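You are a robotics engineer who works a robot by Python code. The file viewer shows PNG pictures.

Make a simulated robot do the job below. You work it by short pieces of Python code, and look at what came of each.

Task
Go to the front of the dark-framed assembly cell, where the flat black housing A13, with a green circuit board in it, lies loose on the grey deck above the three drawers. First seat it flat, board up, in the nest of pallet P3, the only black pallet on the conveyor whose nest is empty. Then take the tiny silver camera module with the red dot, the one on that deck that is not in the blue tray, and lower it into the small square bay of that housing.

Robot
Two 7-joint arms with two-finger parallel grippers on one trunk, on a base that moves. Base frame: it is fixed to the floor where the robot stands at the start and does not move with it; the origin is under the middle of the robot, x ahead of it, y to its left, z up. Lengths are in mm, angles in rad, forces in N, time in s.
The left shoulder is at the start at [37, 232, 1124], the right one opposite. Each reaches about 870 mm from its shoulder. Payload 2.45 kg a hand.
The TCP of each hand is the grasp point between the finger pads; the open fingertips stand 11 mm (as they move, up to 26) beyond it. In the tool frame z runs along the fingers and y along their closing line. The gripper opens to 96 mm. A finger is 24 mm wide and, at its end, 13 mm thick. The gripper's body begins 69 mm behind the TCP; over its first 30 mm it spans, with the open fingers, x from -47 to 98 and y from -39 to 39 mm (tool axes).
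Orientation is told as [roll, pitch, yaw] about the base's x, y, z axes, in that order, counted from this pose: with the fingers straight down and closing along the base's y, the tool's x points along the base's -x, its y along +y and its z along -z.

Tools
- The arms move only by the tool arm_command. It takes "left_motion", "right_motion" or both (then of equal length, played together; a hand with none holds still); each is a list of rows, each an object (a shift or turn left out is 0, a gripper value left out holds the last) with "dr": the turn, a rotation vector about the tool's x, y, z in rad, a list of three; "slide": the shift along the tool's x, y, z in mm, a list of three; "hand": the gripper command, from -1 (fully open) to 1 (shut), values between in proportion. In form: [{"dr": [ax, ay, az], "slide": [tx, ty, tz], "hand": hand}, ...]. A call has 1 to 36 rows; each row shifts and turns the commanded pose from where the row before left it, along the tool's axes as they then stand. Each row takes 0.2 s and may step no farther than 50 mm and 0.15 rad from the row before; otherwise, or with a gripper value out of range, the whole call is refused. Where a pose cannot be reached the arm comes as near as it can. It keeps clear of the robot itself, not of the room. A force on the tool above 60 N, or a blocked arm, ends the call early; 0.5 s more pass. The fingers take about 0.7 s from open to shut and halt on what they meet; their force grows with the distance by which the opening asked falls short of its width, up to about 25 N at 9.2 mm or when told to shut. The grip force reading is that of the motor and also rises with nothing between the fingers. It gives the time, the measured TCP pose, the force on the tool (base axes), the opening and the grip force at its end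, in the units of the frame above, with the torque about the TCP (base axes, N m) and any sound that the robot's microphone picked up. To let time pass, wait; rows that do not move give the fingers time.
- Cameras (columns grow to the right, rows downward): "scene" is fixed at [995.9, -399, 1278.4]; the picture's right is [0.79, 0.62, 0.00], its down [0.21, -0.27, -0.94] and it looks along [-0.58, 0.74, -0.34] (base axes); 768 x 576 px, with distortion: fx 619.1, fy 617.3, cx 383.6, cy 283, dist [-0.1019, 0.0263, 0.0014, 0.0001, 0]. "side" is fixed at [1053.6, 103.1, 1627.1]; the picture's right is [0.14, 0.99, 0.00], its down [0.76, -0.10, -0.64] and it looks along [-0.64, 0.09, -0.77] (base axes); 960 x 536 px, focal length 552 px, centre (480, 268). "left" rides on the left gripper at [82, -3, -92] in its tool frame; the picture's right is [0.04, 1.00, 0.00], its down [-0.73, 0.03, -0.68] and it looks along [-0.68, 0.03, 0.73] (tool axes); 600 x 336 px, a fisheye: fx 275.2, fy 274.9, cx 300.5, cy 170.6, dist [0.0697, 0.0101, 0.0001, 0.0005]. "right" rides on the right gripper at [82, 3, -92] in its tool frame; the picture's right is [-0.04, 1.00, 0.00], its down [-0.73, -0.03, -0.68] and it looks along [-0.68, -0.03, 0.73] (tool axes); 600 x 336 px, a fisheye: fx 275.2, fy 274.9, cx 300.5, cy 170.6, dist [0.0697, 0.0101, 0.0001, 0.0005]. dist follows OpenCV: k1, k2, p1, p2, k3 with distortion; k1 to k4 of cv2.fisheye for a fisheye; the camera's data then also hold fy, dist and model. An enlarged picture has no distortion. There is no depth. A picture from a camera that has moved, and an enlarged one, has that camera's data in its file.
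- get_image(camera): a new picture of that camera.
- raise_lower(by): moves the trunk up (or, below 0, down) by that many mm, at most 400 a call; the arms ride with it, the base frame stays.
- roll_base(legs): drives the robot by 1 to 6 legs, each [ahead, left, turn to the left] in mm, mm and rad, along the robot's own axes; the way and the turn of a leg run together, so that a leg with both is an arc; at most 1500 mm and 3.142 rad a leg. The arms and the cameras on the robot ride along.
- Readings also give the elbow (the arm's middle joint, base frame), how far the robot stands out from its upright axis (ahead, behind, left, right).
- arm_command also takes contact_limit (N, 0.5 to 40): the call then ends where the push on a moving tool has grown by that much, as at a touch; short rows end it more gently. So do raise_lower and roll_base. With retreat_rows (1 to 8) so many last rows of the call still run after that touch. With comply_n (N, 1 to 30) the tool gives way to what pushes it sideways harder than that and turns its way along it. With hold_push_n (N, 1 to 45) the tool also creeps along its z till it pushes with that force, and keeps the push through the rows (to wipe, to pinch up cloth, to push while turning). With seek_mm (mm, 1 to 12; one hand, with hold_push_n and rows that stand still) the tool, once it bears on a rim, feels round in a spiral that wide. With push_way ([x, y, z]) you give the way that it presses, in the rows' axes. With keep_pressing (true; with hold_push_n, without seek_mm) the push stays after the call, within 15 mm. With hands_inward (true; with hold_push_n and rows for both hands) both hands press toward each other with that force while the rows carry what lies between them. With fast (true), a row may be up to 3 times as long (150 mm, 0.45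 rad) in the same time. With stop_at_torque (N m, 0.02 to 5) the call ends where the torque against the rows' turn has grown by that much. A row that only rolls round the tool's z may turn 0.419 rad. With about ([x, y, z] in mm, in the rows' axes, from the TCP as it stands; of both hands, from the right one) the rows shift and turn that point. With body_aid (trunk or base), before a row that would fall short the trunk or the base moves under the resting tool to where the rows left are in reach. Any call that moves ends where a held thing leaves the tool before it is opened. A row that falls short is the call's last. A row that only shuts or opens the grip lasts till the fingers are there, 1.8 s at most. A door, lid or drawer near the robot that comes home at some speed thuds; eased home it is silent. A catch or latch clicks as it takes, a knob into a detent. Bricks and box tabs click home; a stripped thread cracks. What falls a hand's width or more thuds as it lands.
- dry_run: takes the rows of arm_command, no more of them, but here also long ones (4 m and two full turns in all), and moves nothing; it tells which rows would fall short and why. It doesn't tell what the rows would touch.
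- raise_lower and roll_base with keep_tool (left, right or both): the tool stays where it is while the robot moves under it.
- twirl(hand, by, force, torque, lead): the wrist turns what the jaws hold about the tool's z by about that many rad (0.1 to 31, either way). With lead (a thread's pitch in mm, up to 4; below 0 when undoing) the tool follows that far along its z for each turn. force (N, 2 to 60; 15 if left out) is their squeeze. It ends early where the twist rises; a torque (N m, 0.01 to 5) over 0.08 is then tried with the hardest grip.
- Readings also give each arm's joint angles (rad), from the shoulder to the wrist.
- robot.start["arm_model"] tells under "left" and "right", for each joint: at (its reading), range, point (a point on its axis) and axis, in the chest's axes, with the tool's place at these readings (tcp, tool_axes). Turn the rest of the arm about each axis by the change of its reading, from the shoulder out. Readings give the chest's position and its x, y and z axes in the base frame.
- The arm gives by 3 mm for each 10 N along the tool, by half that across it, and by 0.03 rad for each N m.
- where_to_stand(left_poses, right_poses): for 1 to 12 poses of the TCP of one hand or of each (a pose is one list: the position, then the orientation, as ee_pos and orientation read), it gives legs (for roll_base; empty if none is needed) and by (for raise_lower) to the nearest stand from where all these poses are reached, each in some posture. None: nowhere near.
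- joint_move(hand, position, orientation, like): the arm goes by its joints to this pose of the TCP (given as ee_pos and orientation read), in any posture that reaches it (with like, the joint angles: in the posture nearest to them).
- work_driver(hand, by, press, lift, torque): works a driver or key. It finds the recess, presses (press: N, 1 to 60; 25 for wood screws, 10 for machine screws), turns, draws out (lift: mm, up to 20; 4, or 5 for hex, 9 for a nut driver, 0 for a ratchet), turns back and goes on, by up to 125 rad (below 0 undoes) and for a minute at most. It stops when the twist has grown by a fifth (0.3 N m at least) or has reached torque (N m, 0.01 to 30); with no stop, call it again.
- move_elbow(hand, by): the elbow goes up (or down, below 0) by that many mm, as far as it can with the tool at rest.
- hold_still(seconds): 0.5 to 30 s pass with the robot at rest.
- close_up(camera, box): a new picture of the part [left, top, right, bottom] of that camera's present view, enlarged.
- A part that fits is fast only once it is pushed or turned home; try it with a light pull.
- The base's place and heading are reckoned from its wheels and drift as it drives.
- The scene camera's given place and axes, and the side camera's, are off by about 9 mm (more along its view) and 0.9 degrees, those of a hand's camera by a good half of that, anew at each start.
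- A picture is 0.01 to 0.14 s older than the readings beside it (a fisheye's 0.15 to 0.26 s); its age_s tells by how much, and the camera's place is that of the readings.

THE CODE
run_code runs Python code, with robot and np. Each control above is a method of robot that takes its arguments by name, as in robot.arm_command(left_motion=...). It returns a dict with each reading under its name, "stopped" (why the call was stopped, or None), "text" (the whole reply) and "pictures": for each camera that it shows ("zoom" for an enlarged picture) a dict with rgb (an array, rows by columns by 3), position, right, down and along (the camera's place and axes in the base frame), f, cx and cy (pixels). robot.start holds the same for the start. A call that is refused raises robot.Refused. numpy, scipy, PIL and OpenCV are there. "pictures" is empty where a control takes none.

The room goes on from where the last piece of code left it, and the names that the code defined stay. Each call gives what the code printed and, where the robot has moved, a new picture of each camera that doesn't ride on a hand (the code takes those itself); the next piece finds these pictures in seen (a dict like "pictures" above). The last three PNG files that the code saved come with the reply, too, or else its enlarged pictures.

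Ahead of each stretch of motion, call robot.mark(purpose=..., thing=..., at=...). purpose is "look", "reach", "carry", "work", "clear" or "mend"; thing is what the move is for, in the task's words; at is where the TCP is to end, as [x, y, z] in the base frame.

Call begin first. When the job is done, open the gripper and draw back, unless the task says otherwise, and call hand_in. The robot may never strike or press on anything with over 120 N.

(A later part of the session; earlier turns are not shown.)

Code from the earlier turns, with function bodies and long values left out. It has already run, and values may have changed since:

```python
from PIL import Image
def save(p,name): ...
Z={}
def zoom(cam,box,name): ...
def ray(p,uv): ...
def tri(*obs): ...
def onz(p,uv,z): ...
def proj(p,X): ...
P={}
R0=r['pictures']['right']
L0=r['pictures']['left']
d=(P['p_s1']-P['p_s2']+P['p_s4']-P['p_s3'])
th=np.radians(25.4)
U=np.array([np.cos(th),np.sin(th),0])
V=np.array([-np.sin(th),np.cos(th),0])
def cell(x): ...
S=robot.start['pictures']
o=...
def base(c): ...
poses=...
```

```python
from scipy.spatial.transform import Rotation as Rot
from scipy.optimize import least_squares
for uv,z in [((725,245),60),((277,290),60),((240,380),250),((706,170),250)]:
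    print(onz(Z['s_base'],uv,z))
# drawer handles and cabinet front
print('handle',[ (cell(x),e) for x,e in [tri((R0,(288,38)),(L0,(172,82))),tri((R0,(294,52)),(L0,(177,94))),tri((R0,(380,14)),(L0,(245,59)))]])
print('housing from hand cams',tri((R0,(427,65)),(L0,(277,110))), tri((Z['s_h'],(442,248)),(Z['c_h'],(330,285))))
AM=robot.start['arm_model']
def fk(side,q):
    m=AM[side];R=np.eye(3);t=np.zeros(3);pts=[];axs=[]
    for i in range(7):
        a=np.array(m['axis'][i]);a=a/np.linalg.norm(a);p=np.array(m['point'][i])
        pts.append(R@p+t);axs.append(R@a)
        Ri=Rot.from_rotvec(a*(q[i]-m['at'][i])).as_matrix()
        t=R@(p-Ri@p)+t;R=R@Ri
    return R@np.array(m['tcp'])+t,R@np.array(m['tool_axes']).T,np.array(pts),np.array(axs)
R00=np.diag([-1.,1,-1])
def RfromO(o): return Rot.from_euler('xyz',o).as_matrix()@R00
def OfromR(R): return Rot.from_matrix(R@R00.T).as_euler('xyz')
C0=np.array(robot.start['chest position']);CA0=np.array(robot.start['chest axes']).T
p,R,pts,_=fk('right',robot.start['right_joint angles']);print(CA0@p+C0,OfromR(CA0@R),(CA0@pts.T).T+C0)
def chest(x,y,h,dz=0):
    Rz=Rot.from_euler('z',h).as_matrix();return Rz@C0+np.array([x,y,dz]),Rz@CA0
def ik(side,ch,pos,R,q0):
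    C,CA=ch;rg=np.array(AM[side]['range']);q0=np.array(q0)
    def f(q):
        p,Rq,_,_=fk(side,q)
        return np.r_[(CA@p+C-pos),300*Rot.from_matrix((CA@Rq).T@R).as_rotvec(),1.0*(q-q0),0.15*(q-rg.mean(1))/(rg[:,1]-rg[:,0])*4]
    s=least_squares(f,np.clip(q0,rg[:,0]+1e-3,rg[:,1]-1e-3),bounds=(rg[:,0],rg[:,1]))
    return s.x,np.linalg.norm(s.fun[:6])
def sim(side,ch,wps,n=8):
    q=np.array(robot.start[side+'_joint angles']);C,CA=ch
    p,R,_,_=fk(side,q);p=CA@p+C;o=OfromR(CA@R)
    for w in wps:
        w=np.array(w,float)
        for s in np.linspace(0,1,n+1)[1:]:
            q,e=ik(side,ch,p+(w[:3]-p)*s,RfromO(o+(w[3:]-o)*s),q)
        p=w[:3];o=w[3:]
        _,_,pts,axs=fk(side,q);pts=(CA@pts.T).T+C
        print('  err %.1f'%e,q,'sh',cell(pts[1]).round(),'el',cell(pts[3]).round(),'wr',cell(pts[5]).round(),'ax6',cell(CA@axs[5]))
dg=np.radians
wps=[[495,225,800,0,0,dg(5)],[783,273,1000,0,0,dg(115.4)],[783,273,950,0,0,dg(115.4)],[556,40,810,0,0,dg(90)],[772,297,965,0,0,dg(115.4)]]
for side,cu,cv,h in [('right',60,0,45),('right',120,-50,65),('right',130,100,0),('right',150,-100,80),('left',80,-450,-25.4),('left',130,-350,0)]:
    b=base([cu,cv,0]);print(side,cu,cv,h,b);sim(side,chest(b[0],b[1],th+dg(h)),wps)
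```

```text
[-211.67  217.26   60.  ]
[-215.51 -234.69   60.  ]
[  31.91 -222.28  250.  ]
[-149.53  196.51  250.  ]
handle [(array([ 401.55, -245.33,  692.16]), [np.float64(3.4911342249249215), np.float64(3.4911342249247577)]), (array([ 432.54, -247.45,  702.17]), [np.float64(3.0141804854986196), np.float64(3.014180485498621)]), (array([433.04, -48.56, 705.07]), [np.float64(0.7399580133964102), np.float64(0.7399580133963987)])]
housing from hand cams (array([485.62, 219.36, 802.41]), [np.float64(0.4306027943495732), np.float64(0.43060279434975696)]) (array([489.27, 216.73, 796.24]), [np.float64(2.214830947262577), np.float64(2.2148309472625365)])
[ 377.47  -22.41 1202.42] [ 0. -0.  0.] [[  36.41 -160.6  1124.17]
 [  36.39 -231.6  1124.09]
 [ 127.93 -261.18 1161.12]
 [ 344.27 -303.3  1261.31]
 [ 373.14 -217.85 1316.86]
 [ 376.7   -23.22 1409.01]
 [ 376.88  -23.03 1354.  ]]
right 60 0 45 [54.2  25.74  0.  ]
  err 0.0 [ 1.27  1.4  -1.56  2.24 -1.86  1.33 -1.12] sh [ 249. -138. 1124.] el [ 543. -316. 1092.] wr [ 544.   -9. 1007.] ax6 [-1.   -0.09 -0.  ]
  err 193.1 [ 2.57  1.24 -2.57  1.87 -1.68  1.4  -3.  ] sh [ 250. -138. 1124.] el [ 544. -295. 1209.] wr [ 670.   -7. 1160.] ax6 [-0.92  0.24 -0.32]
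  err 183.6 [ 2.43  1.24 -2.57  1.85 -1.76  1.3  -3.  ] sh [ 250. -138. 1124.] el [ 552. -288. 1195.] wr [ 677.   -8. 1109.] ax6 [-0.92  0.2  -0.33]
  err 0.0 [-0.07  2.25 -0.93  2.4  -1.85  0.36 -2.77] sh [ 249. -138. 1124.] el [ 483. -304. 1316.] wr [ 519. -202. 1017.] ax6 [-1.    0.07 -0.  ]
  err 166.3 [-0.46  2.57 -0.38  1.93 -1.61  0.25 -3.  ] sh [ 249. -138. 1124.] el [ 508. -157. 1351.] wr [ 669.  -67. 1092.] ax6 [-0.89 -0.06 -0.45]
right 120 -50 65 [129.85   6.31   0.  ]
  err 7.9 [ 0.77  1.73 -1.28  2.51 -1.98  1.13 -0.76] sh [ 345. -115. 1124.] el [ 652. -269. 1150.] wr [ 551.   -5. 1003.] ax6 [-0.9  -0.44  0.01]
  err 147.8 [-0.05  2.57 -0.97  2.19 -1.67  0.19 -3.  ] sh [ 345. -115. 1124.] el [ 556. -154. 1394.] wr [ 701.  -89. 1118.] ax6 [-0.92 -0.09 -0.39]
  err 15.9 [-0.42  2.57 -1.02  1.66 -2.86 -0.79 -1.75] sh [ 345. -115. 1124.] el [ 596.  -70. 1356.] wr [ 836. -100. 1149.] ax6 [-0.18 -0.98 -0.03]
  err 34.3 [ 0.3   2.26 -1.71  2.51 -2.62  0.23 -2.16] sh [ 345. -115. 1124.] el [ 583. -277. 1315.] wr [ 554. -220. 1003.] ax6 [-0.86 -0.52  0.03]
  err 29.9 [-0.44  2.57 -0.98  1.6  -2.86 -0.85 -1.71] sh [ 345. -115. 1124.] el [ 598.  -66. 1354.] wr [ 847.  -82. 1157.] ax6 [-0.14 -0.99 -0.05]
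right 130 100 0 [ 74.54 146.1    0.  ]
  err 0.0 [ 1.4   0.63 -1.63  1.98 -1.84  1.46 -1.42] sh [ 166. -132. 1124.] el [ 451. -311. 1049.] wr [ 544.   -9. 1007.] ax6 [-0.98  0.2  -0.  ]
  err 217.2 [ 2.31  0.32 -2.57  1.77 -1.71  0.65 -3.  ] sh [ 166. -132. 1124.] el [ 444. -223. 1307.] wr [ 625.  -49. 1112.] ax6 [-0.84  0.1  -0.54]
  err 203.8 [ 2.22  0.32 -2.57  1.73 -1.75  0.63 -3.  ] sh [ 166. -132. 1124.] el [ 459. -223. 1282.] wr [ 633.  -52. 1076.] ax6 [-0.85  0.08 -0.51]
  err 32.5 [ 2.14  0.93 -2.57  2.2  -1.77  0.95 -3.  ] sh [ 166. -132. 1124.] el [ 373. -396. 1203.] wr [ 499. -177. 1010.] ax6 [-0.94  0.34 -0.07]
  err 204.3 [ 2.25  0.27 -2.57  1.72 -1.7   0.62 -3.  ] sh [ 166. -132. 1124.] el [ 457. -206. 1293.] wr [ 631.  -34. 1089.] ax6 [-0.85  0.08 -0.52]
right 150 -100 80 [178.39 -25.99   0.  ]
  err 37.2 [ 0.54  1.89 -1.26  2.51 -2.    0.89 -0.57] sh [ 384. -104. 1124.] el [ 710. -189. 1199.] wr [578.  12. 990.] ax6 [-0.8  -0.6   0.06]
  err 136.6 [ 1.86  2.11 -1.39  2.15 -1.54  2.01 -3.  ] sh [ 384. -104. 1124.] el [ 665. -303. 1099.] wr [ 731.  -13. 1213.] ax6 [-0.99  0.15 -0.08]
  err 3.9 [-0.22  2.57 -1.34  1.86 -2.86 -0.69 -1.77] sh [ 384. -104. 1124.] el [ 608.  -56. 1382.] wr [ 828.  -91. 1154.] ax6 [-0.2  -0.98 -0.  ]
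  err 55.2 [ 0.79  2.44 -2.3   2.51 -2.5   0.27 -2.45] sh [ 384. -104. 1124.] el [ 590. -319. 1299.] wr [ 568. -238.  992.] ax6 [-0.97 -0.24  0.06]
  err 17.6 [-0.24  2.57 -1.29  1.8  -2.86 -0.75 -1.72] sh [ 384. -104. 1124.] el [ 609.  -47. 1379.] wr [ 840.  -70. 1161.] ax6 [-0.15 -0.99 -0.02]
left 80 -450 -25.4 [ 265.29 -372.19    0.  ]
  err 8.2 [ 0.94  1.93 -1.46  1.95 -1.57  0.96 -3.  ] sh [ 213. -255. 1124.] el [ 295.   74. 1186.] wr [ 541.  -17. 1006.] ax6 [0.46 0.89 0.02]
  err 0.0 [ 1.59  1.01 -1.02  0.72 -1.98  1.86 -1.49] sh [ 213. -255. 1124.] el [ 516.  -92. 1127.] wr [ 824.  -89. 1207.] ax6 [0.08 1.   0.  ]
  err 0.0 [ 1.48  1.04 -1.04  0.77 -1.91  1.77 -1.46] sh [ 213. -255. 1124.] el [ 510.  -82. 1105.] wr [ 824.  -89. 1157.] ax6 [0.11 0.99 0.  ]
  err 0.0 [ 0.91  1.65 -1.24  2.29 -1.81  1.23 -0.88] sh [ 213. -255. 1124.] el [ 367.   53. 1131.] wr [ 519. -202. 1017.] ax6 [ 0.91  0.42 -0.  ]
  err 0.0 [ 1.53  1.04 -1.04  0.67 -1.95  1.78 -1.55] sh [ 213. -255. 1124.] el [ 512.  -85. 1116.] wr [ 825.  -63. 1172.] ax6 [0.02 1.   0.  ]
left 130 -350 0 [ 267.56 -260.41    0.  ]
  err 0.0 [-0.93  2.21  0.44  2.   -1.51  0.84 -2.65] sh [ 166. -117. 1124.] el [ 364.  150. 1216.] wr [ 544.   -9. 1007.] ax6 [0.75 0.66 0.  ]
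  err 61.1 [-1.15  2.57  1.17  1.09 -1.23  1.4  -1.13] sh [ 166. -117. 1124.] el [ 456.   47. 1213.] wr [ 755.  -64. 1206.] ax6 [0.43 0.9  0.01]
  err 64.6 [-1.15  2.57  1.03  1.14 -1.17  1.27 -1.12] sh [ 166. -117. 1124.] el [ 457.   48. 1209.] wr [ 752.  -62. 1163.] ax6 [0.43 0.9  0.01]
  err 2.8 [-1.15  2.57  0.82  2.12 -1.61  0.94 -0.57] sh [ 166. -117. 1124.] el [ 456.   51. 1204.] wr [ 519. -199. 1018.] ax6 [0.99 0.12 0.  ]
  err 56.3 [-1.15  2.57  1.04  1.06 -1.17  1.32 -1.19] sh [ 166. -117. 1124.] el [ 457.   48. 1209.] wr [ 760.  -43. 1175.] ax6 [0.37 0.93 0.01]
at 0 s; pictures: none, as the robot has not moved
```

```python
def Ry(yc): return RfromO([0,0,th+dg(yc)])
def sim2(seq,n=8):
    q=np.array(robot.start['right_joint angles']);prev=np.r_[cell(np.array(robot.start['right_ee_pos'])),-25.4,0,0,-25.4]
    for w in seq:
        w=np.array(w,float)
        for s in np.linspace(0,1,n+1)[1:]:
            a=prev+(w-prev)*s;b=base([a[4],a[5],0]);ch=chest(b[0],b[1],th+dg(a[6]))
            q,e=ik('right',ch,base(a[:3]),Ry(a[3]),q)
        prev=w;C,CA=ch
        _,_,pts,axs=fk('right',q);pts=(CA@pts.T).T+C
        print('  err %.1f'%e,q,'sh',cell(pts[1]).round(),'el',cell(pts[3]).round(),'wr',cell(pts[5]).round())
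def rows_from(p0,R0_,poses,hand=None):
    rows=[];p=np.array(p0,float);R=R0_
    for i,(pn,Rn) in enumerate(poses):
        row={'slide':(R.T@(pn-p)).tolist(),'dr':Rot.from_matrix(R.T@Rn).as_rotvec().tolist()}
        if hand is not None and hand[i] is not None: row['hand']=float(hand[i])
        rows.append(row);p=pn;R=Rn
    return rows
def seqfor(st):
    return [[520,-110,1020,-150,0,0,-25.4],[520,-110,1020,-150]+st,[544,-9,880,-200.4]+st,[544,-9,810,-200.4]+st,[560,-20,1000,-180]+st,[825,-89,990,-90]+st,[825,-89,960,-90]+st,[560,-180,1000,-110]+st,[519,-203,815,-116]+st,[560,-180,1000,-130]+st,[829,-62,970,-180]+st]
for st in ([45,-10,50],[40,-30,45],[30,0,55]):
    print(st);sim2(seqfor(st))
st=[40,-10,48]
prev=np.r_[cell(np.array(robot.start['right_ee_pos'])),-25.4,0,0,-25.4];poses=[]
for w in seqfor(st):
    w=np.array(w,float)
    for s in (1/3,2/3,1):
        a=prev+(w-prev)*s;b=base([a[4],a[5],0]);Rz=Rot.from_euler('z',th+dg(a[6])).as_matrix()
        poses.append((Rz.T@(base(a[:3])-b),Rz.T@Ry(a[3])))
    prev=w
r=robot.dry_run(right_motion=rows_from(robot.start['right_ee_pos'],RfromO(robot.start['right_orientation']),poses));print(r['text'])
```

```text
[45, -10, 50]
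  err 0.0 [ 1.9  -0.14 -1.64  1.02 -1.31  1.62  0.19] sh [ -66. -225. 1124.] el [ 261. -294. 1204.] wr [ 520. -110. 1227.]
  err 0.0 [ 2.06  1.86 -1.5   2.41 -1.29  1.96  0.96] sh [ 246. -131. 1124.] el [ 464. -396. 1100.] wr [ 520. -110. 1227.]
  err 0.0 [ 1.6   1.56 -1.65  2.31 -1.66  1.47  1.98] sh [ 246. -131. 1124.] el [ 530. -325. 1120.] wr [ 544.   -9. 1087.]
  err 0.0 [ 1.35  1.51 -1.63  2.25 -1.82  1.3   2.  ] sh [ 246. -131. 1124.] el [ 537. -314. 1107.] wr [ 544.   -9. 1017.]
  err 0.0 [ 1.55  1.57 -1.19  2.24 -1.39  1.79  1.57] sh [ 246. -131. 1124.] el [ 529. -328. 1132.] wr [ 560.  -20. 1207.]
  err 0.0 [ 1.5   1.33 -1.13  1.16 -1.72  1.83 -0.89] sh [ 246. -131. 1124.] el [ 566. -258. 1121.] wr [ 825.  -89. 1197.]
  err 0.0 [ 1.4   1.34 -1.1   1.18 -1.71  1.76 -0.89] sh [ 246. -131. 1124.] el [ 564. -263. 1112.] wr [ 825.  -89. 1167.]
  err 0.0 [ 1.32  2.15 -1.1   2.29 -1.31  1.6  -0.16] sh [ 246. -131. 1124.] el [ 379. -442. 1191.] wr [ 560. -180. 1207.]
  err 0.0 [ 1.1   2.13 -1.66  2.39 -1.8   0.98  0.07] sh [ 246. -131. 1124.] el [ 394. -431. 1205.] wr [ 519. -203. 1022.]
  err 0.0 [ 1.05  2.25 -0.98  2.29 -1.23  1.41  0.13] sh [ 246. -131. 1124.] el [ 366. -429. 1249.] wr [ 560. -180. 1207.]
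  err 0.0 [ 1.18  1.2  -0.66  1.13 -1.94  1.91  0.67] sh [ 246. -131. 1124.] el [ 574. -227. 1081.] wr [ 829.  -62. 1177.]
[40, -30, 45]
  err 0.0 [ 1.9  -0.14 -1.64  1.02 -1.31  1.62  0.19] sh [ -66. -225. 1124.] el [ 261. -294. 1204.] wr [ 520. -110. 1227.]
  err 0.0 [ 2.06  1.65 -1.58  2.34 -1.31  1.87  1.  ] sh [ 230. -168. 1124.] el [ 476. -409. 1126.] wr [ 520. -110. 1227.]
  err 0.0 [ 1.63  1.35 -1.67  2.2  -1.65  1.48  2.  ] sh [ 229. -168. 1124.] el [ 536. -326. 1119.] wr [ 544.   -9. 1087.]
  err 0.0 [ 1.41  1.31 -1.65  2.15 -1.8   1.35  2.  ] sh [ 229. -168. 1124.] el [ 538. -318. 1094.] wr [ 544.   -9. 1017.]
  err 0.0 [ 1.65  1.35 -1.3   2.14 -1.43  1.79  1.59] sh [ 229. -168. 1124.] el [ 534. -328. 1132.] wr [ 560.  -20. 1207.]
  err 0.0 [ 1.64  1.13 -1.29  1.03 -1.72  1.8  -0.91] sh [ 229. -168. 1124.] el [ 563. -256. 1130.] wr [ 825.  -89. 1197.]
  err 0.0 [ 1.56  1.14 -1.27  1.05 -1.71  1.74 -0.9 ] sh [ 229. -168. 1124.] el [ 561. -261. 1118.] wr [ 825.  -89. 1167.]
  err 0.0 [ 1.46  1.88 -1.14  2.25 -1.37  1.72 -0.04] sh [ 229. -168. 1124.] el [ 414. -458. 1152.] wr [ 560. -180. 1207.]
  err 0.0 [ 1.11  1.94 -1.55  2.36 -1.8   1.09  0.15] sh [ 229. -168. 1124.] el [ 407. -459. 1173.] wr [ 519. -203. 1022.]
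  err 0.0 [ 1.16  1.94 -0.92  2.25 -1.32  1.6   0.28] sh [ 229. -168. 1124.] el [ 405. -457. 1189.] wr [ 560. -180. 1207.]
  err 0.0 [ 1.41  1.02 -0.9   0.98 -1.95  1.87  0.65] sh [ 229. -168. 1124.] el [ 568. -224. 1094.] wr [ 829.  -62. 1177.]
[30, 0, 55]
  err 0.0 [ 1.9  -0.14 -1.64  1.02 -1.31  1.62  0.19] sh [ -66. -225. 1124.] el [ 261. -294. 1204.] wr [ 520. -110. 1227.]
  err 0.0 [ 2.01  2.02 -1.41  2.4  -1.31  2.01  0.86] sh [ 241. -103. 1124.] el [ 438. -383. 1086.] wr [ 520. -110. 1227.]
  err 0.0 [ 1.58  1.74 -1.63  2.32 -1.66  1.46  1.9 ] sh [ 241. -103. 1124.] el [ 506. -323. 1124.] wr [ 544.   -9. 1087.]
  err 0.0 [ 1.31  1.68 -1.63  2.27 -1.81  1.24  1.94] sh [ 241. -103. 1124.] el [ 518. -307. 1125.] wr [ 544.   -9. 1017.]
  err 0.0 [ 1.44  1.76 -1.1   2.25 -1.38  1.75  1.48] sh [ 241. -103. 1124.] el [ 502. -327. 1145.] wr [ 560.  -20. 1207.]
  err 0.0 [ 1.38  1.45 -1.    1.14 -1.73  1.82 -0.96] sh [ 241. -103. 1124.] el [ 556. -242. 1122.] wr [ 825.  -89. 1197.]
  err 0.0 [ 1.26  1.47 -0.98  1.16 -1.69  1.74 -0.95] sh [ 241. -103. 1124.] el [ 553. -247. 1117.] wr [ 825.  -89. 1167.]
  err 0.0 [ 1.24  2.34 -1.14  2.26 -1.27  1.49 -0.3 ] sh [ 241. -103. 1124.] el [ 347. -415. 1224.] wr [ 560. -180. 1207.]
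  err 0.0 [ 1.1   2.26 -1.74  2.34 -1.75  0.9  -0.04] sh [ 241. -103. 1124.] el [ 376. -404. 1222.] wr [ 519. -203. 1022.]
  err 0.0 [ 0.99  2.43 -1.08  2.26 -1.18  1.29 -0.02] sh [ 241. -103. 1124.] el [ 337. -393. 1284.] wr [ 560. -180. 1207.]
  err 0.0 [ 1.    1.32 -0.48  1.12 -1.92  1.9   0.61] sh [ 241. -103. 1124.] el [ 565. -214. 1085.] wr [ 829.  -62. 1177.]
every row is in reach
at 0 s; pictures: scene, side
```

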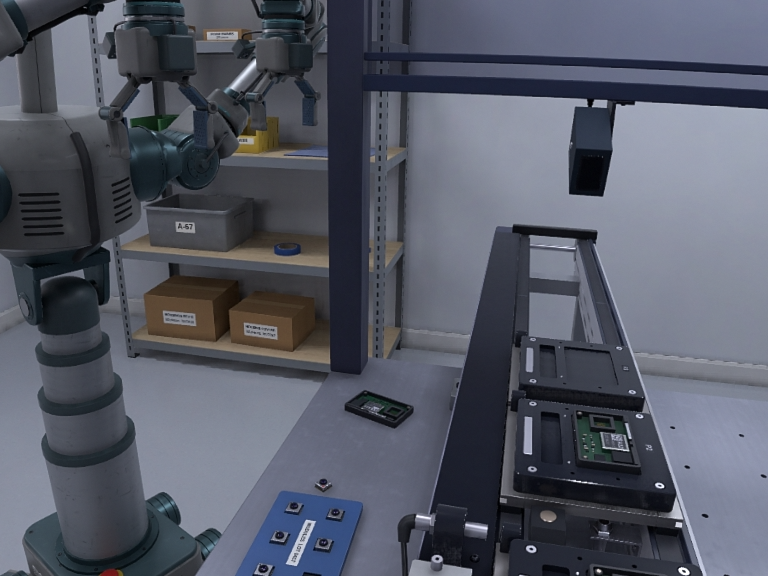

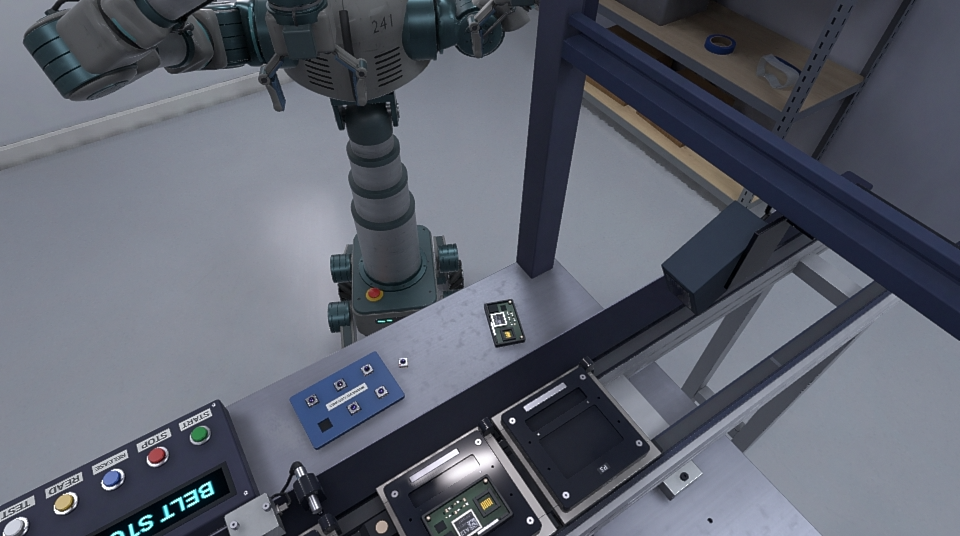

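```python
def zoomavg(cam,box,name,n=4,gamma=0.7):
    acc=0
    for i in range(n):
        p=robot.close_up(camera=cam,box=[float(b) for b in box])['pictures']['zoom'];acc=acc+np.asarray(p['rgb'],float)
    p=dict(p);p['rgb']=acc/n;Z[name]=p
    Image.fromarray((255*(p['rgb']/255)**gamma).astype(np.uint8)).save(name+'.png');return p
zoomavg('scene',[380,400,412,424],'c_bay',gamma=0.55)
zoomavg('side',[495,324,521,346],'s_bay',gamma=0.55)
zoomavg('scene',[308,473,340,497],'c_mod');
```

```text
at 0 s; pictures: c_bay.png, s_bay.png, c_mod.png
```

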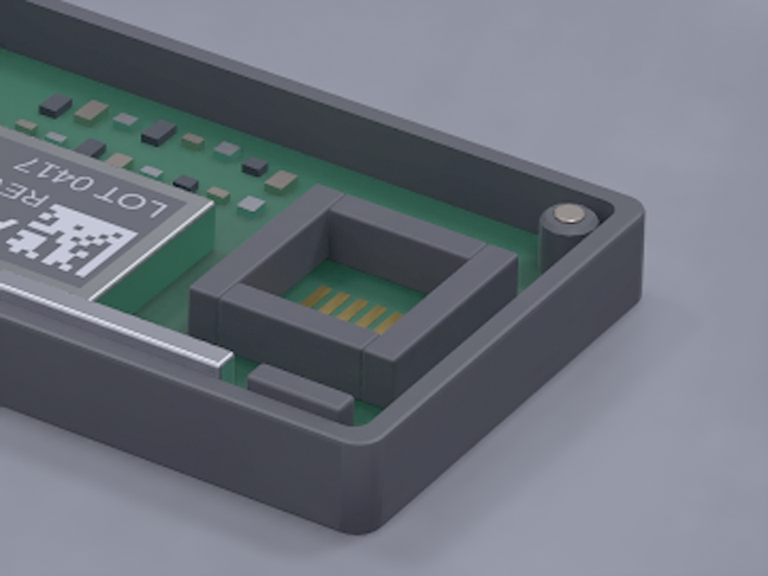

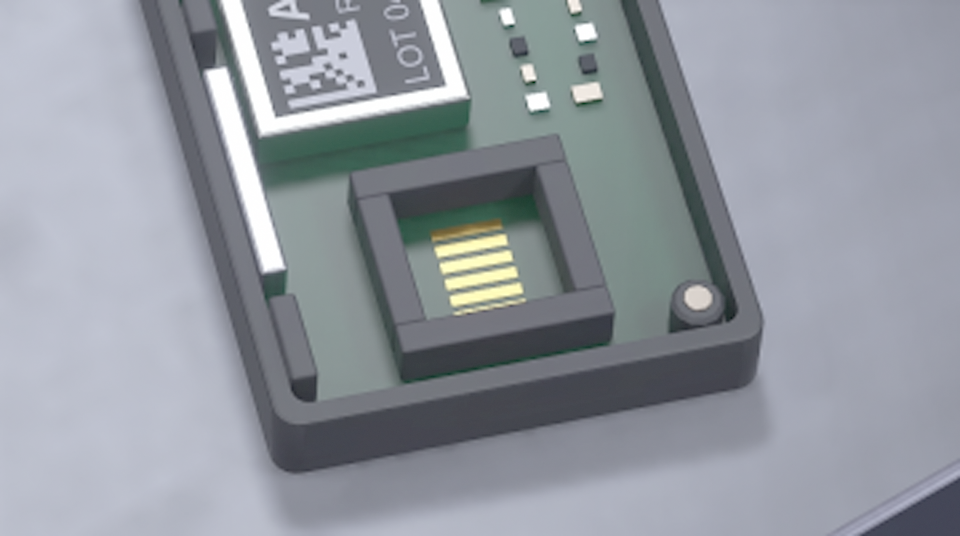

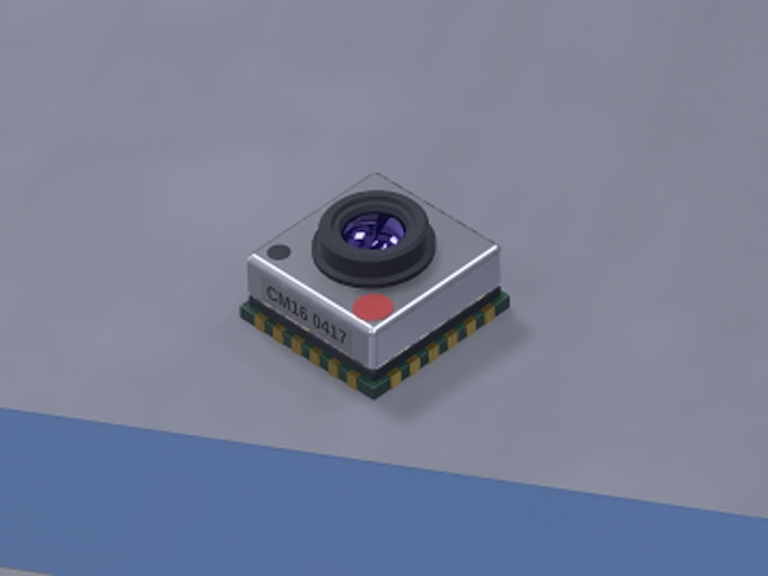

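```python
zoomavg('side',[392,352,414,373],'s_mod')
zoomavg('right',[245,205,335,290],'r_p5')
zoomavg('scene',[530,390,660,490],'c_p4',gamma=0.55);
```

```text
at 0 s; pictures: s_mod.png, r_p5.png, c_p4.png
```

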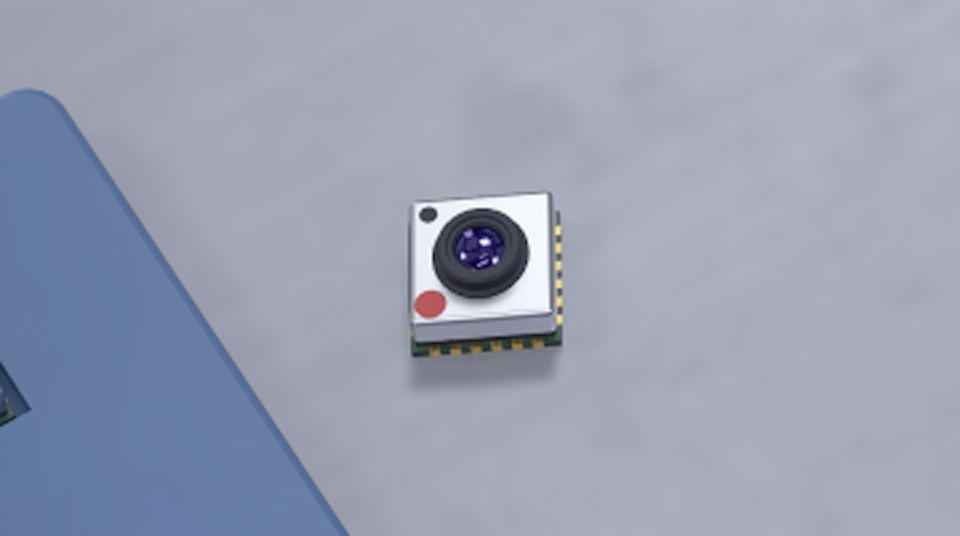

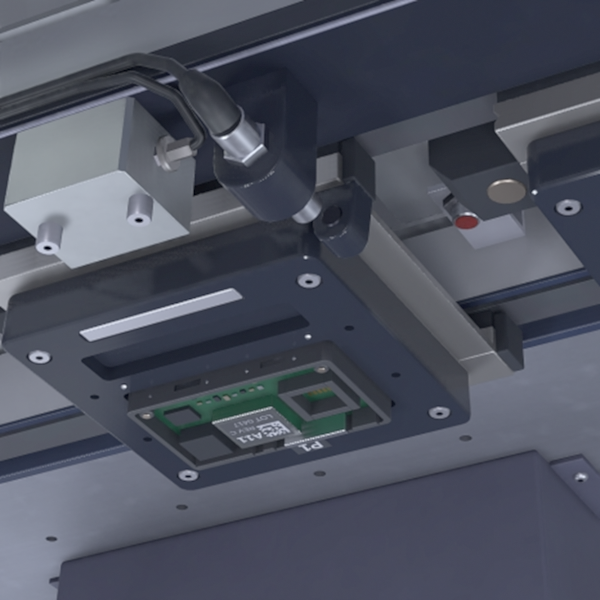

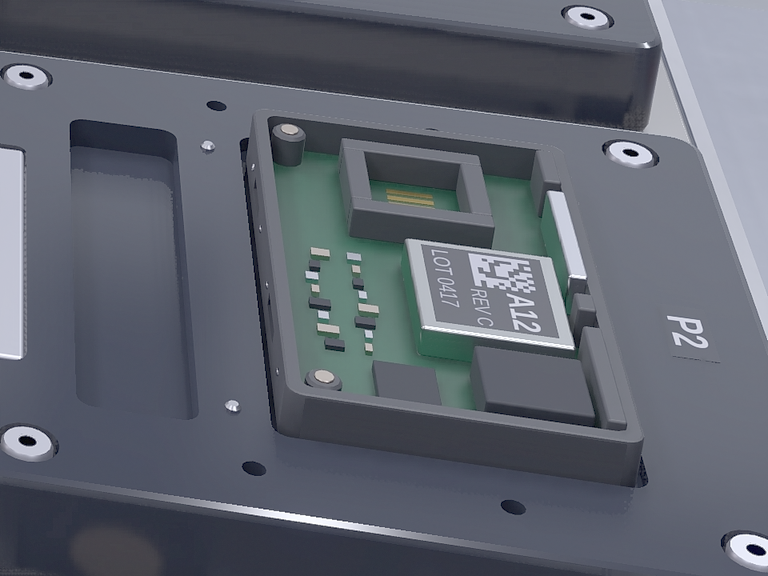

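```python
def T(a,u,b,v): return tri((Z[a],u),(Z[b],v))[0]
bo=[T('s_bay',u,'c_bay',v) for u,v in [((350,172),(189,288)),((558,134),(319,183)),((614,311),(518,255)),((402,353),(394,366))]]
bi=[T('s_bay',u,'c_bay',v) for u,v in [((389,194),(238,282)),((535,167),(329,208)),((573,290),(467,258)),((425,319),(381,336))]]
for name,q in (('outer',bo),('inner',bi)):
    q=np.array(q);print(name,q,np.linalg.norm(q-np.roll(q,1,0),axis=1),q.mean(0))
print('boss',T('s_bay',(698,297),'c_bay',(568,213)),'shield',T('s_bay',(470,98),'c_bay',(214,202)),'rim',T('s_bay',(296,420),'c_bay',(360,445)),T('s_bay',(758,332),'c_bay',(643,208)),'strip',T('s_bay',(285,269),'c_bay',(234,353)))
def height(p,top,bot,X):
    # vertical length between two pixels at the place X
    a=proj(p,X);b=proj(p,X-np.array([0,0,1.]));return np.linalg.norm(np.array(bot)-top)/np.linalg.norm(b-a)
print('bay depth',height(Z['c_bay'],(329,208),(329,258),bi[1]),'housing h',height(Z['c_bay'],(360,445),(360,535),P['h_c4']))
mt=np.array([T('s_mod',u,'c_mod',v) for u,v in [((411,200),(246,255)),((552,191),(376,171)),((554,314),(501,246)),((412,324),(373,331))]])
print(mt,np.linalg.norm(mt-np.roll(mt,1,0),axis=1),mt.mean(0))
print('module h',height(Z['c_mod'],(373,331),(374,401),mt[3]),'pcb',height(Z['c_mod'],(374,386),(374,401),mt[3]),'lens',height(Z['c_mod'],(373.5,226),(373.5,250),mt.mean(0)),'base/can',(510-239)/(501-246))
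print('nest depth',height(Z['c_p'],(400,159),(400,171),P['n1']),'A12 stands out',height(Z['c_p4'],(460,421),(458,462),base([825,-310,940])))
hc=np.array([P['h_c%d'%i] for i in (1,2,3,4)]);print(np.linalg.norm(hc-np.roll(hc,1,0),axis=1),hc.mean(0))
```

```text
outer [[510.01 214.85 796.63]
 [507.76 238.94 796.17]
 [531.26 241.03 795.59]
 [533.95 216.77 796.04]] [24.03 24.2  23.6  24.42] [520.75 227.9  796.11]
inner [[513.31 218.68 796.59]
 [511.74 235.56 796.3 ]
 [528.07 236.94 795.96]
 [529.99 219.99 796.25]] [16.74 16.95 16.39 17.06] [520.78 227.79 796.27]
boss [530.52 250.63 795.45] shield [501.36 229.99 795.84] rim [540.22 203.73 795.83] [535.69 256.41 795.15] strip [523.18 205.3  798.97]
bay depth 5.7361957616663535 housing h 9.929457828186177
[[548.18  32.56 799.79]
 [548.55  47.54 799.05]
 [563.39  46.86 798.98]
 [563.19  31.93 799.88]] [15.02 15.   14.86 14.96] [555.83  39.72 799.42]
module h 6.783259307056041 pcb 1.453407266499699 lens 2.3492619936599035 base/can 1.0627450980392157
nest depth 3.6328778623139657 A12 stands out 7.681890582660479
[90.28 56.32 90.33 56.61] [494.62 225.32 797.44]
at 0 s; pictures: none, as the robot has not moved
```

```python
from scipy.interpolate import BSpline
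last=robot.start
def cur(): return np.array(last['right_ee_pos'],float),RfromO(last['right_orientation'])
def status(r):
    global last;last=r
    p,R=cur();o=np.degrees(r['right_orientation'])
    print('t',r['clock'],'stopped',r['stopped'],'| pos',p,'cell',cell(p),'rpy',o,'yawc %.2f'%((o[2]-25.4)%360-360),'F',r['right_contact_force'],'T',r['right_ft_torque'],'open',r['right_opening'],'grip',r['right_grip_force'])
    print('   q',r['right_joint angles'],'elbow',cell(np.array(r['right_elbow'])),'chest',r['chest position'])
def path(ctrl,Rend,vmax=42,wmax=0.14,ramp=2.5,rot_span=(0,1),nmin=3):
    """smooth B-spline from the present pose through the control polygon, with eased ends"""
    p0,R0_=cur();c=np.array([p0]+list(ctrl));k=min(2,len(c)-1)
    t=np.r_[[0]*k,np.linspace(0,1,len(c)-k+1),[1]*k];pts=BSpline(t,c,k)(np.linspace(0,1,400))
    s=np.r_[0,np.cumsum(np.linalg.norm(np.diff(pts,axis=0),axis=1))];L=s[-1]
    rv=Rot.from_matrix(R0_.T@Rend).as_rotvec()
    def prof(n,a=0,b=1):
        m=np.arange(n)+0.5;w=np.clip(np.minimum(m-a*n,b*n-m)/ramp,0,1);return np.cumsum(w)/w.sum()
    for n in range(nmin,37):
        f=prof(n);g=prof(n,*rot_span)
        if np.diff(np.r_[0,f]).max()*L<=vmax and np.diff(np.r_[0,g]).max()*np.linalg.norm(rv)<=wmax:break
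    return [(np.array([np.interp(a*L,s,pts[:,j]) for j in range(3)]),R0_@Rot.from_rotvec(rv*b).as_matrix()) for a,b in zip(f,g)]
def handval(op): return 1-2*op/96
def go(poses,op=None,op_span=(0,1),**kw):
    p0,R0_=cur();h=None
    if op is not None:
        x=np.clip((np.arange(1,len(poses)+1)/len(poses)-op_span[0])/(op_span[1]-op_span[0]),0,1)
        o0=min(96,last['right_opening']);h=[handval(o0+(op-o0)*a) if a>0 else None for a in x]
    r=robot.arm_command(right_motion=rows_from(p0,R0_,poses,h),**kw);status(r);return r
tgt=base([535,-90,1000])
ps=path([tgt],Ry(-165))
print(len(ps),robot.dry_run(right_motion=rows_from(*cur(),ps))['text'])
robot.mark(purpose='reach',thing='housing A13',at=tgt.tolist())
r=go(ps,op=76);print(r['text'])
```

```text
20 every row is in reach
t 5.1 stopped None | pos [ 519.9  145.6 1003.1] cell [ 532.1   -91.48 1003.1 ] rpy [   0.52    0.17 -139.69] yawc -165.09 F [0.3, 0.5, -0.1] T [0.04, -0.02, -0.01] open 77.7 grip 0.0
   q [2.04, -0.236, -1.939, 0.963, -1.004, 1.435, 0.384] elbow [ 257.31 -260.56 1239.1 ] chest [21.6, 3.3, 1124.4]
clock: 5.1
left_ee_pos: [280.9, 260.9, 1201.1]
left_orientation: [-0.002, 0.001, 0.0]
left_contact_force: [0.1, -0.6, -0.9]
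left_ft_torque: [0.02, -0.01, 0.01]
left_opening: 96.0
left_grip_force: 0.1
left_joint angles: [0.028, 2.225, 0.782, 2.128, -0.651, 1.691, -2.232]
left_elbow: [71.7, 488.3, 1349.6]
right_ee_pos: [519.9, 145.6, 1003.1]
right_orientation: [0.009, 0.003, -2.438]
right_contact_force: [0.3, 0.5, -0.1]
right_ft_torque: [0.04, -0.02, -0.01]
right_opening: 77.7
right_grip_force: 0.0
right_joint angles: [2.04, -0.236, -1.939, 0.963, -1.004, 1.435, 0.384]
right_elbow: [344.2, -125.0, 1239.1]
right joints allow a turn about the tool's z of: [2.793, -3.316]
trunk travel left (down, up): [-293.0, 274.0]
robot x, y, heading: [0.2, -2.1, 0.007]
stands out: [611.0, 275.0, 575.0, 297.0]
chest position: [21.6, 3.3, 1124.4]
chest axes: [[0.9963, -0.0002, -0.0855], [0.0, 1.0, -0.0029], [0.0855, 0.0029, 0.9963]]
at 5 s; pictures: scene, side
```

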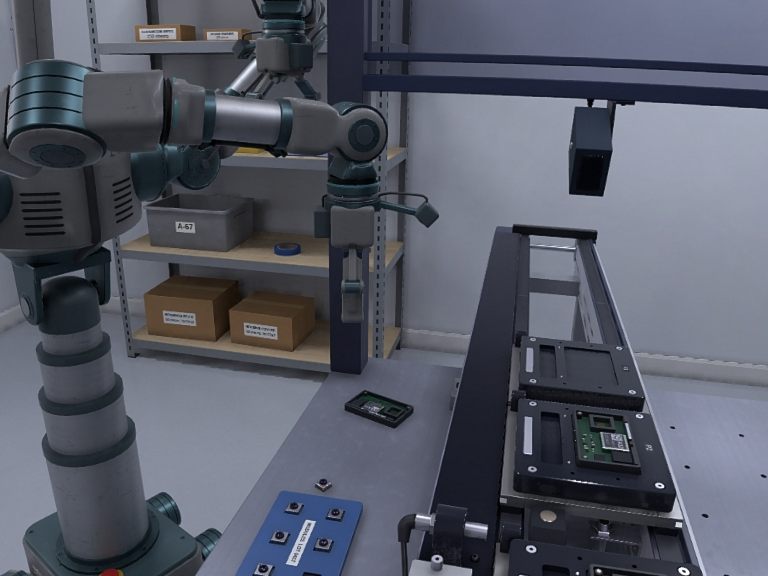

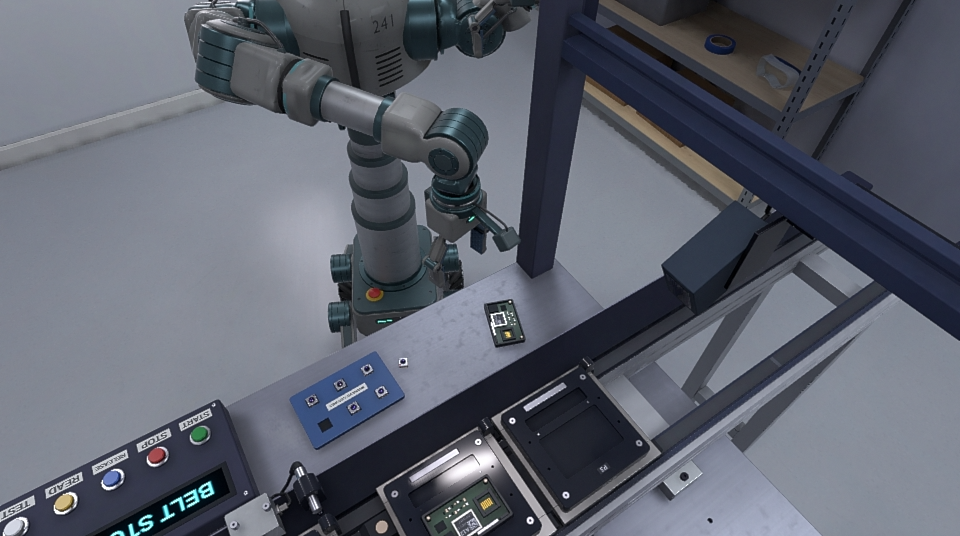

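```python
def img(cam,name,scale=2):
    p=robot.get_image(camera=cam)['pictures'][cam];Z[name]=p
    Image.fromarray(np.asarray(p['rgb']).astype(np.uint8)).resize((p['rgb'].shape[1]*scale,p['rgb'].shape[0]*scale),Image.BICUBIC).save(name+'.png');return p
img('right','r1');zoomavg('scene',[270,90,470,340],'c_hand1',n=1);zoomavg('side',[400,100,540,300],'s_hand1',n=1);
```

```text
at 5 s; pictures: r1.png, c_hand1.png, s_hand1.png
```

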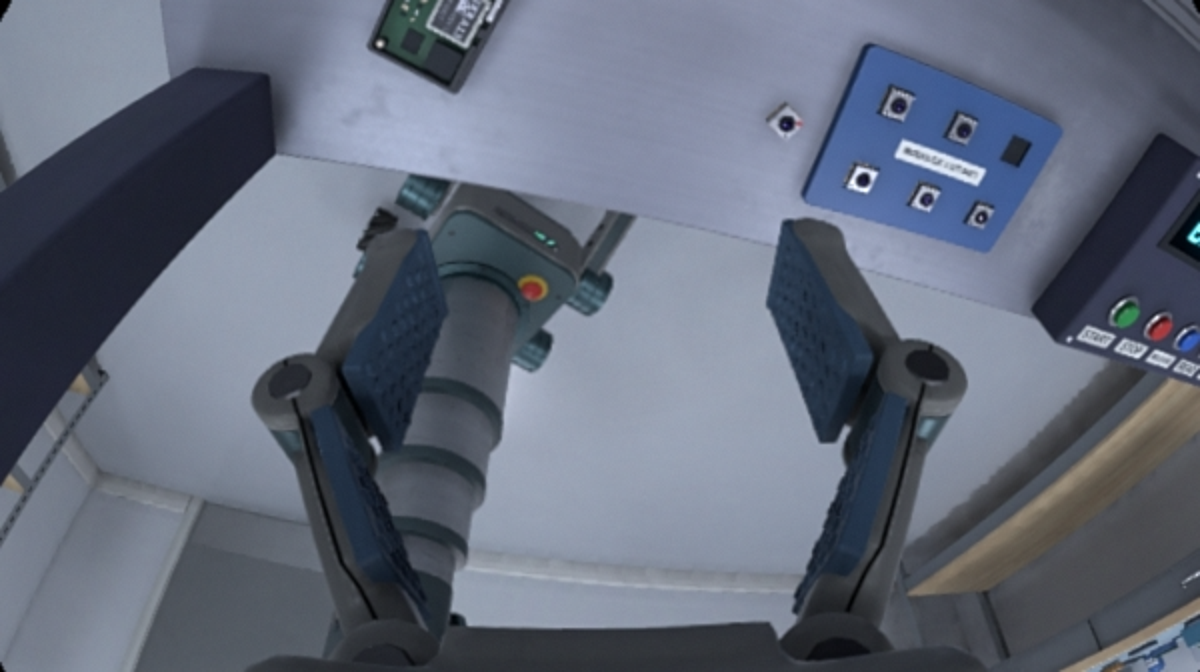

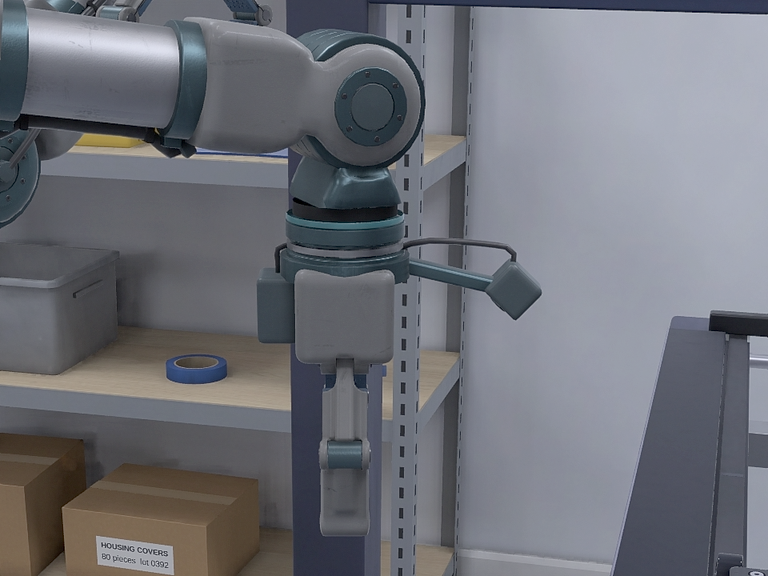

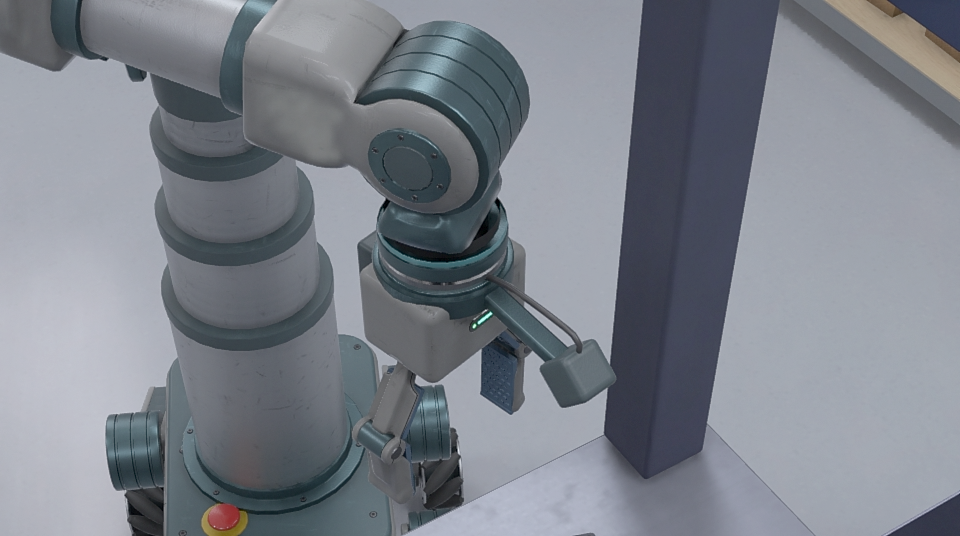

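```python
ang=dg(73)-0.007
D=base([40,-18,0])[:2]-np.array([0.2,-2.1])
M=np.array([[np.sin(ang),-(1-np.cos(ang))],[1-np.cos(ang),np.sin(ang)]])/ang
leg=np.linalg.solve(M,D);print(leg)
robot.mark(purpose='reach',thing='housing A13',at=cur()[0].tolist())
r=robot.roll_base(legs=[[float(leg[0]),float(leg[1]),float(ang)]],keep_tool='right');status(r);print(r['text'])
```

```text
[ 39.55 -25.07]
t 15.8 stopped None | pos [ 521.6  139.7 1003.3] cell [ 531.1   -97.54 1003.3 ] rpy [   0.06    0.29 -140.03] yawc -165.43 F [-0.5, -0.5, 0.7] T [0.0, 0.01, -0.03] open 77.7 grip 0.0
   q [2.902, 1.785, -2.37, 2.36, -1.403, 2.023, 1.271] elbow [ 485.79 -379.23 1066.  ] chest [51.7, 20.0, 1125.5]
clock: 15.8
left_ee_pos: [-114.5, 350.6, 1201.2]
left_orientation: [0.0, 0.002, 1.257]
left_contact_force: [-0.2, -0.2, 0.1]
left_ft_torque: [0.01, 0.0, 0.0]
left_opening: 96.0
left_grip_force: 0.0
left_joint angles: [0.024, 2.22, 0.778, 2.124, -0.656, 1.691, -2.238]
left_elbow: [-401.3, 220.2, 1348.3]
right_ee_pos: [521.6, 139.7, 1003.3]
right_orientation: [0.001, 0.005, -2.444]
right_contact_force: [-0.5, -0.5, 0.7]
right_ft_torque: [0.0, 0.01, -0.03]
right_opening: 77.7
right_grip_force: 0.0
right_joint angles: [2.902, 1.785, -2.37, 2.36, -1.403, 2.023, 1.271]
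right_elbow: [601.5, -134.2, 1066.0]
trunk travel left (down, up): [-293.0, 274.0]
robot x, y, heading: [45.4, 1.4, 1.254]
stands out: [373.0, 315.0, 571.0, 647.0]
chest position: [51.7, 20.0, 1125.5]
chest axes: [[0.3069, 0.948, -0.0841], [-0.9514, 0.3081, 0.0008], [0.0267, 0.0798, 0.9965]]
at 16 s; pictures: scene, side
```

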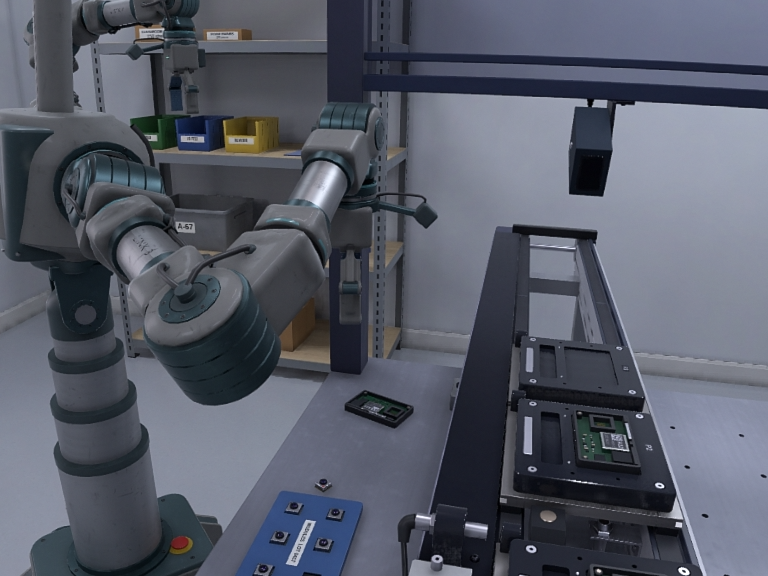

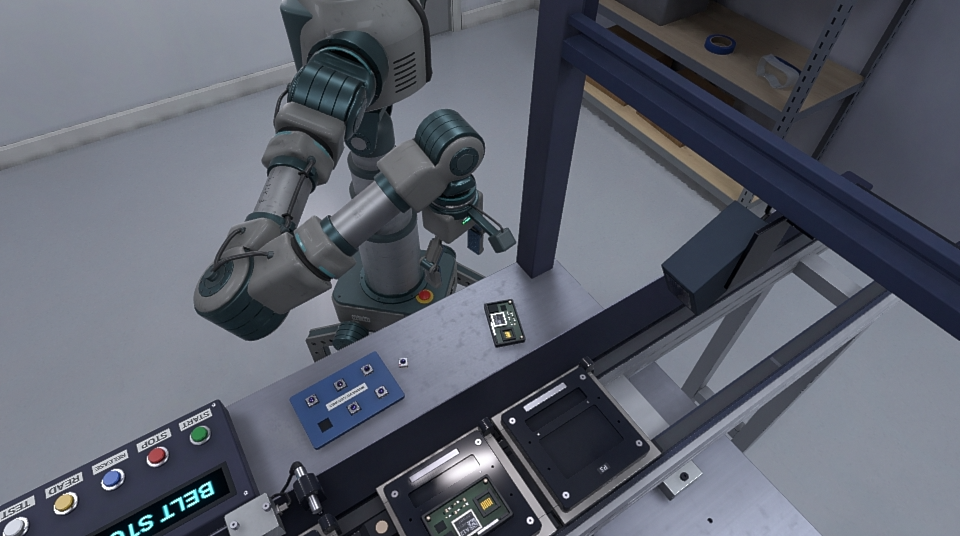

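```python
def hz(box,name,n=3,gamma=0.7):
    p=zoomavg('right',box,name,n=n,gamma=gamma);p['tcp'],p['R']=cur();p['open']=last['right_opening'];return p
def hzat(X,half,name,**k):
    q=robot.get_image(camera='right')['pictures']['right'];c=proj(q,X)
    return hz([max(0,c[0]-half),max(0,c[1]-half),min(600,c[0]+half),min(336,c[1]+half)],name,**k)
p=img('right','r2');p['tcp'],p['R']=cur()
hz([365,10,505,150],'r2_tray');hz([170,0,260,70],'r2_h')
hcen=hc.mean(0);hyaw=np.arctan2(*( (hc[3]-hc[0]+hc[2]-hc[1])[[1,0]] ));print(np.degrees(hyaw))
hd=np.array([np.cos(hyaw),np.sin(hyaw),0])
tgt=hcen-6*hd;tgt[2]=870
ps=path([tgt+[0,0,55],tgt],RfromO([0,0,hyaw-np.pi]),vmax=32)
print(len(ps),robot.dry_run(right_motion=rows_from(*cur(),ps))['text'])
robot.mark(purpose='reach',thing='housing A13',at=tgt.tolist())
r=go(ps)
p=img('right','r3');p['tcp'],p['R']=cur()
```

```text
4.794022059272028
8 every row is in reach
t 18.5 stopped None | pos [486.  225.3 868.4] cell [535.66  -4.94 868.4 ] rpy [  -0.23   -0.17 -175.1 ] yawc -200.50 F [0.4, -0.1, -0.5] T [-0.02, 0.01, 0.0] open 77.7 grip 0.0
   q [2.08, 1.405, -2.182, 2.276, -1.644, 1.377, 2.028] elbow [ 536.61 -320.23 1139.5 ] chest [52.0, 22.1, 1121.5]
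at 19 s; pictures: scene, side, r2_tray.png, r2_h.png, r3.png
```

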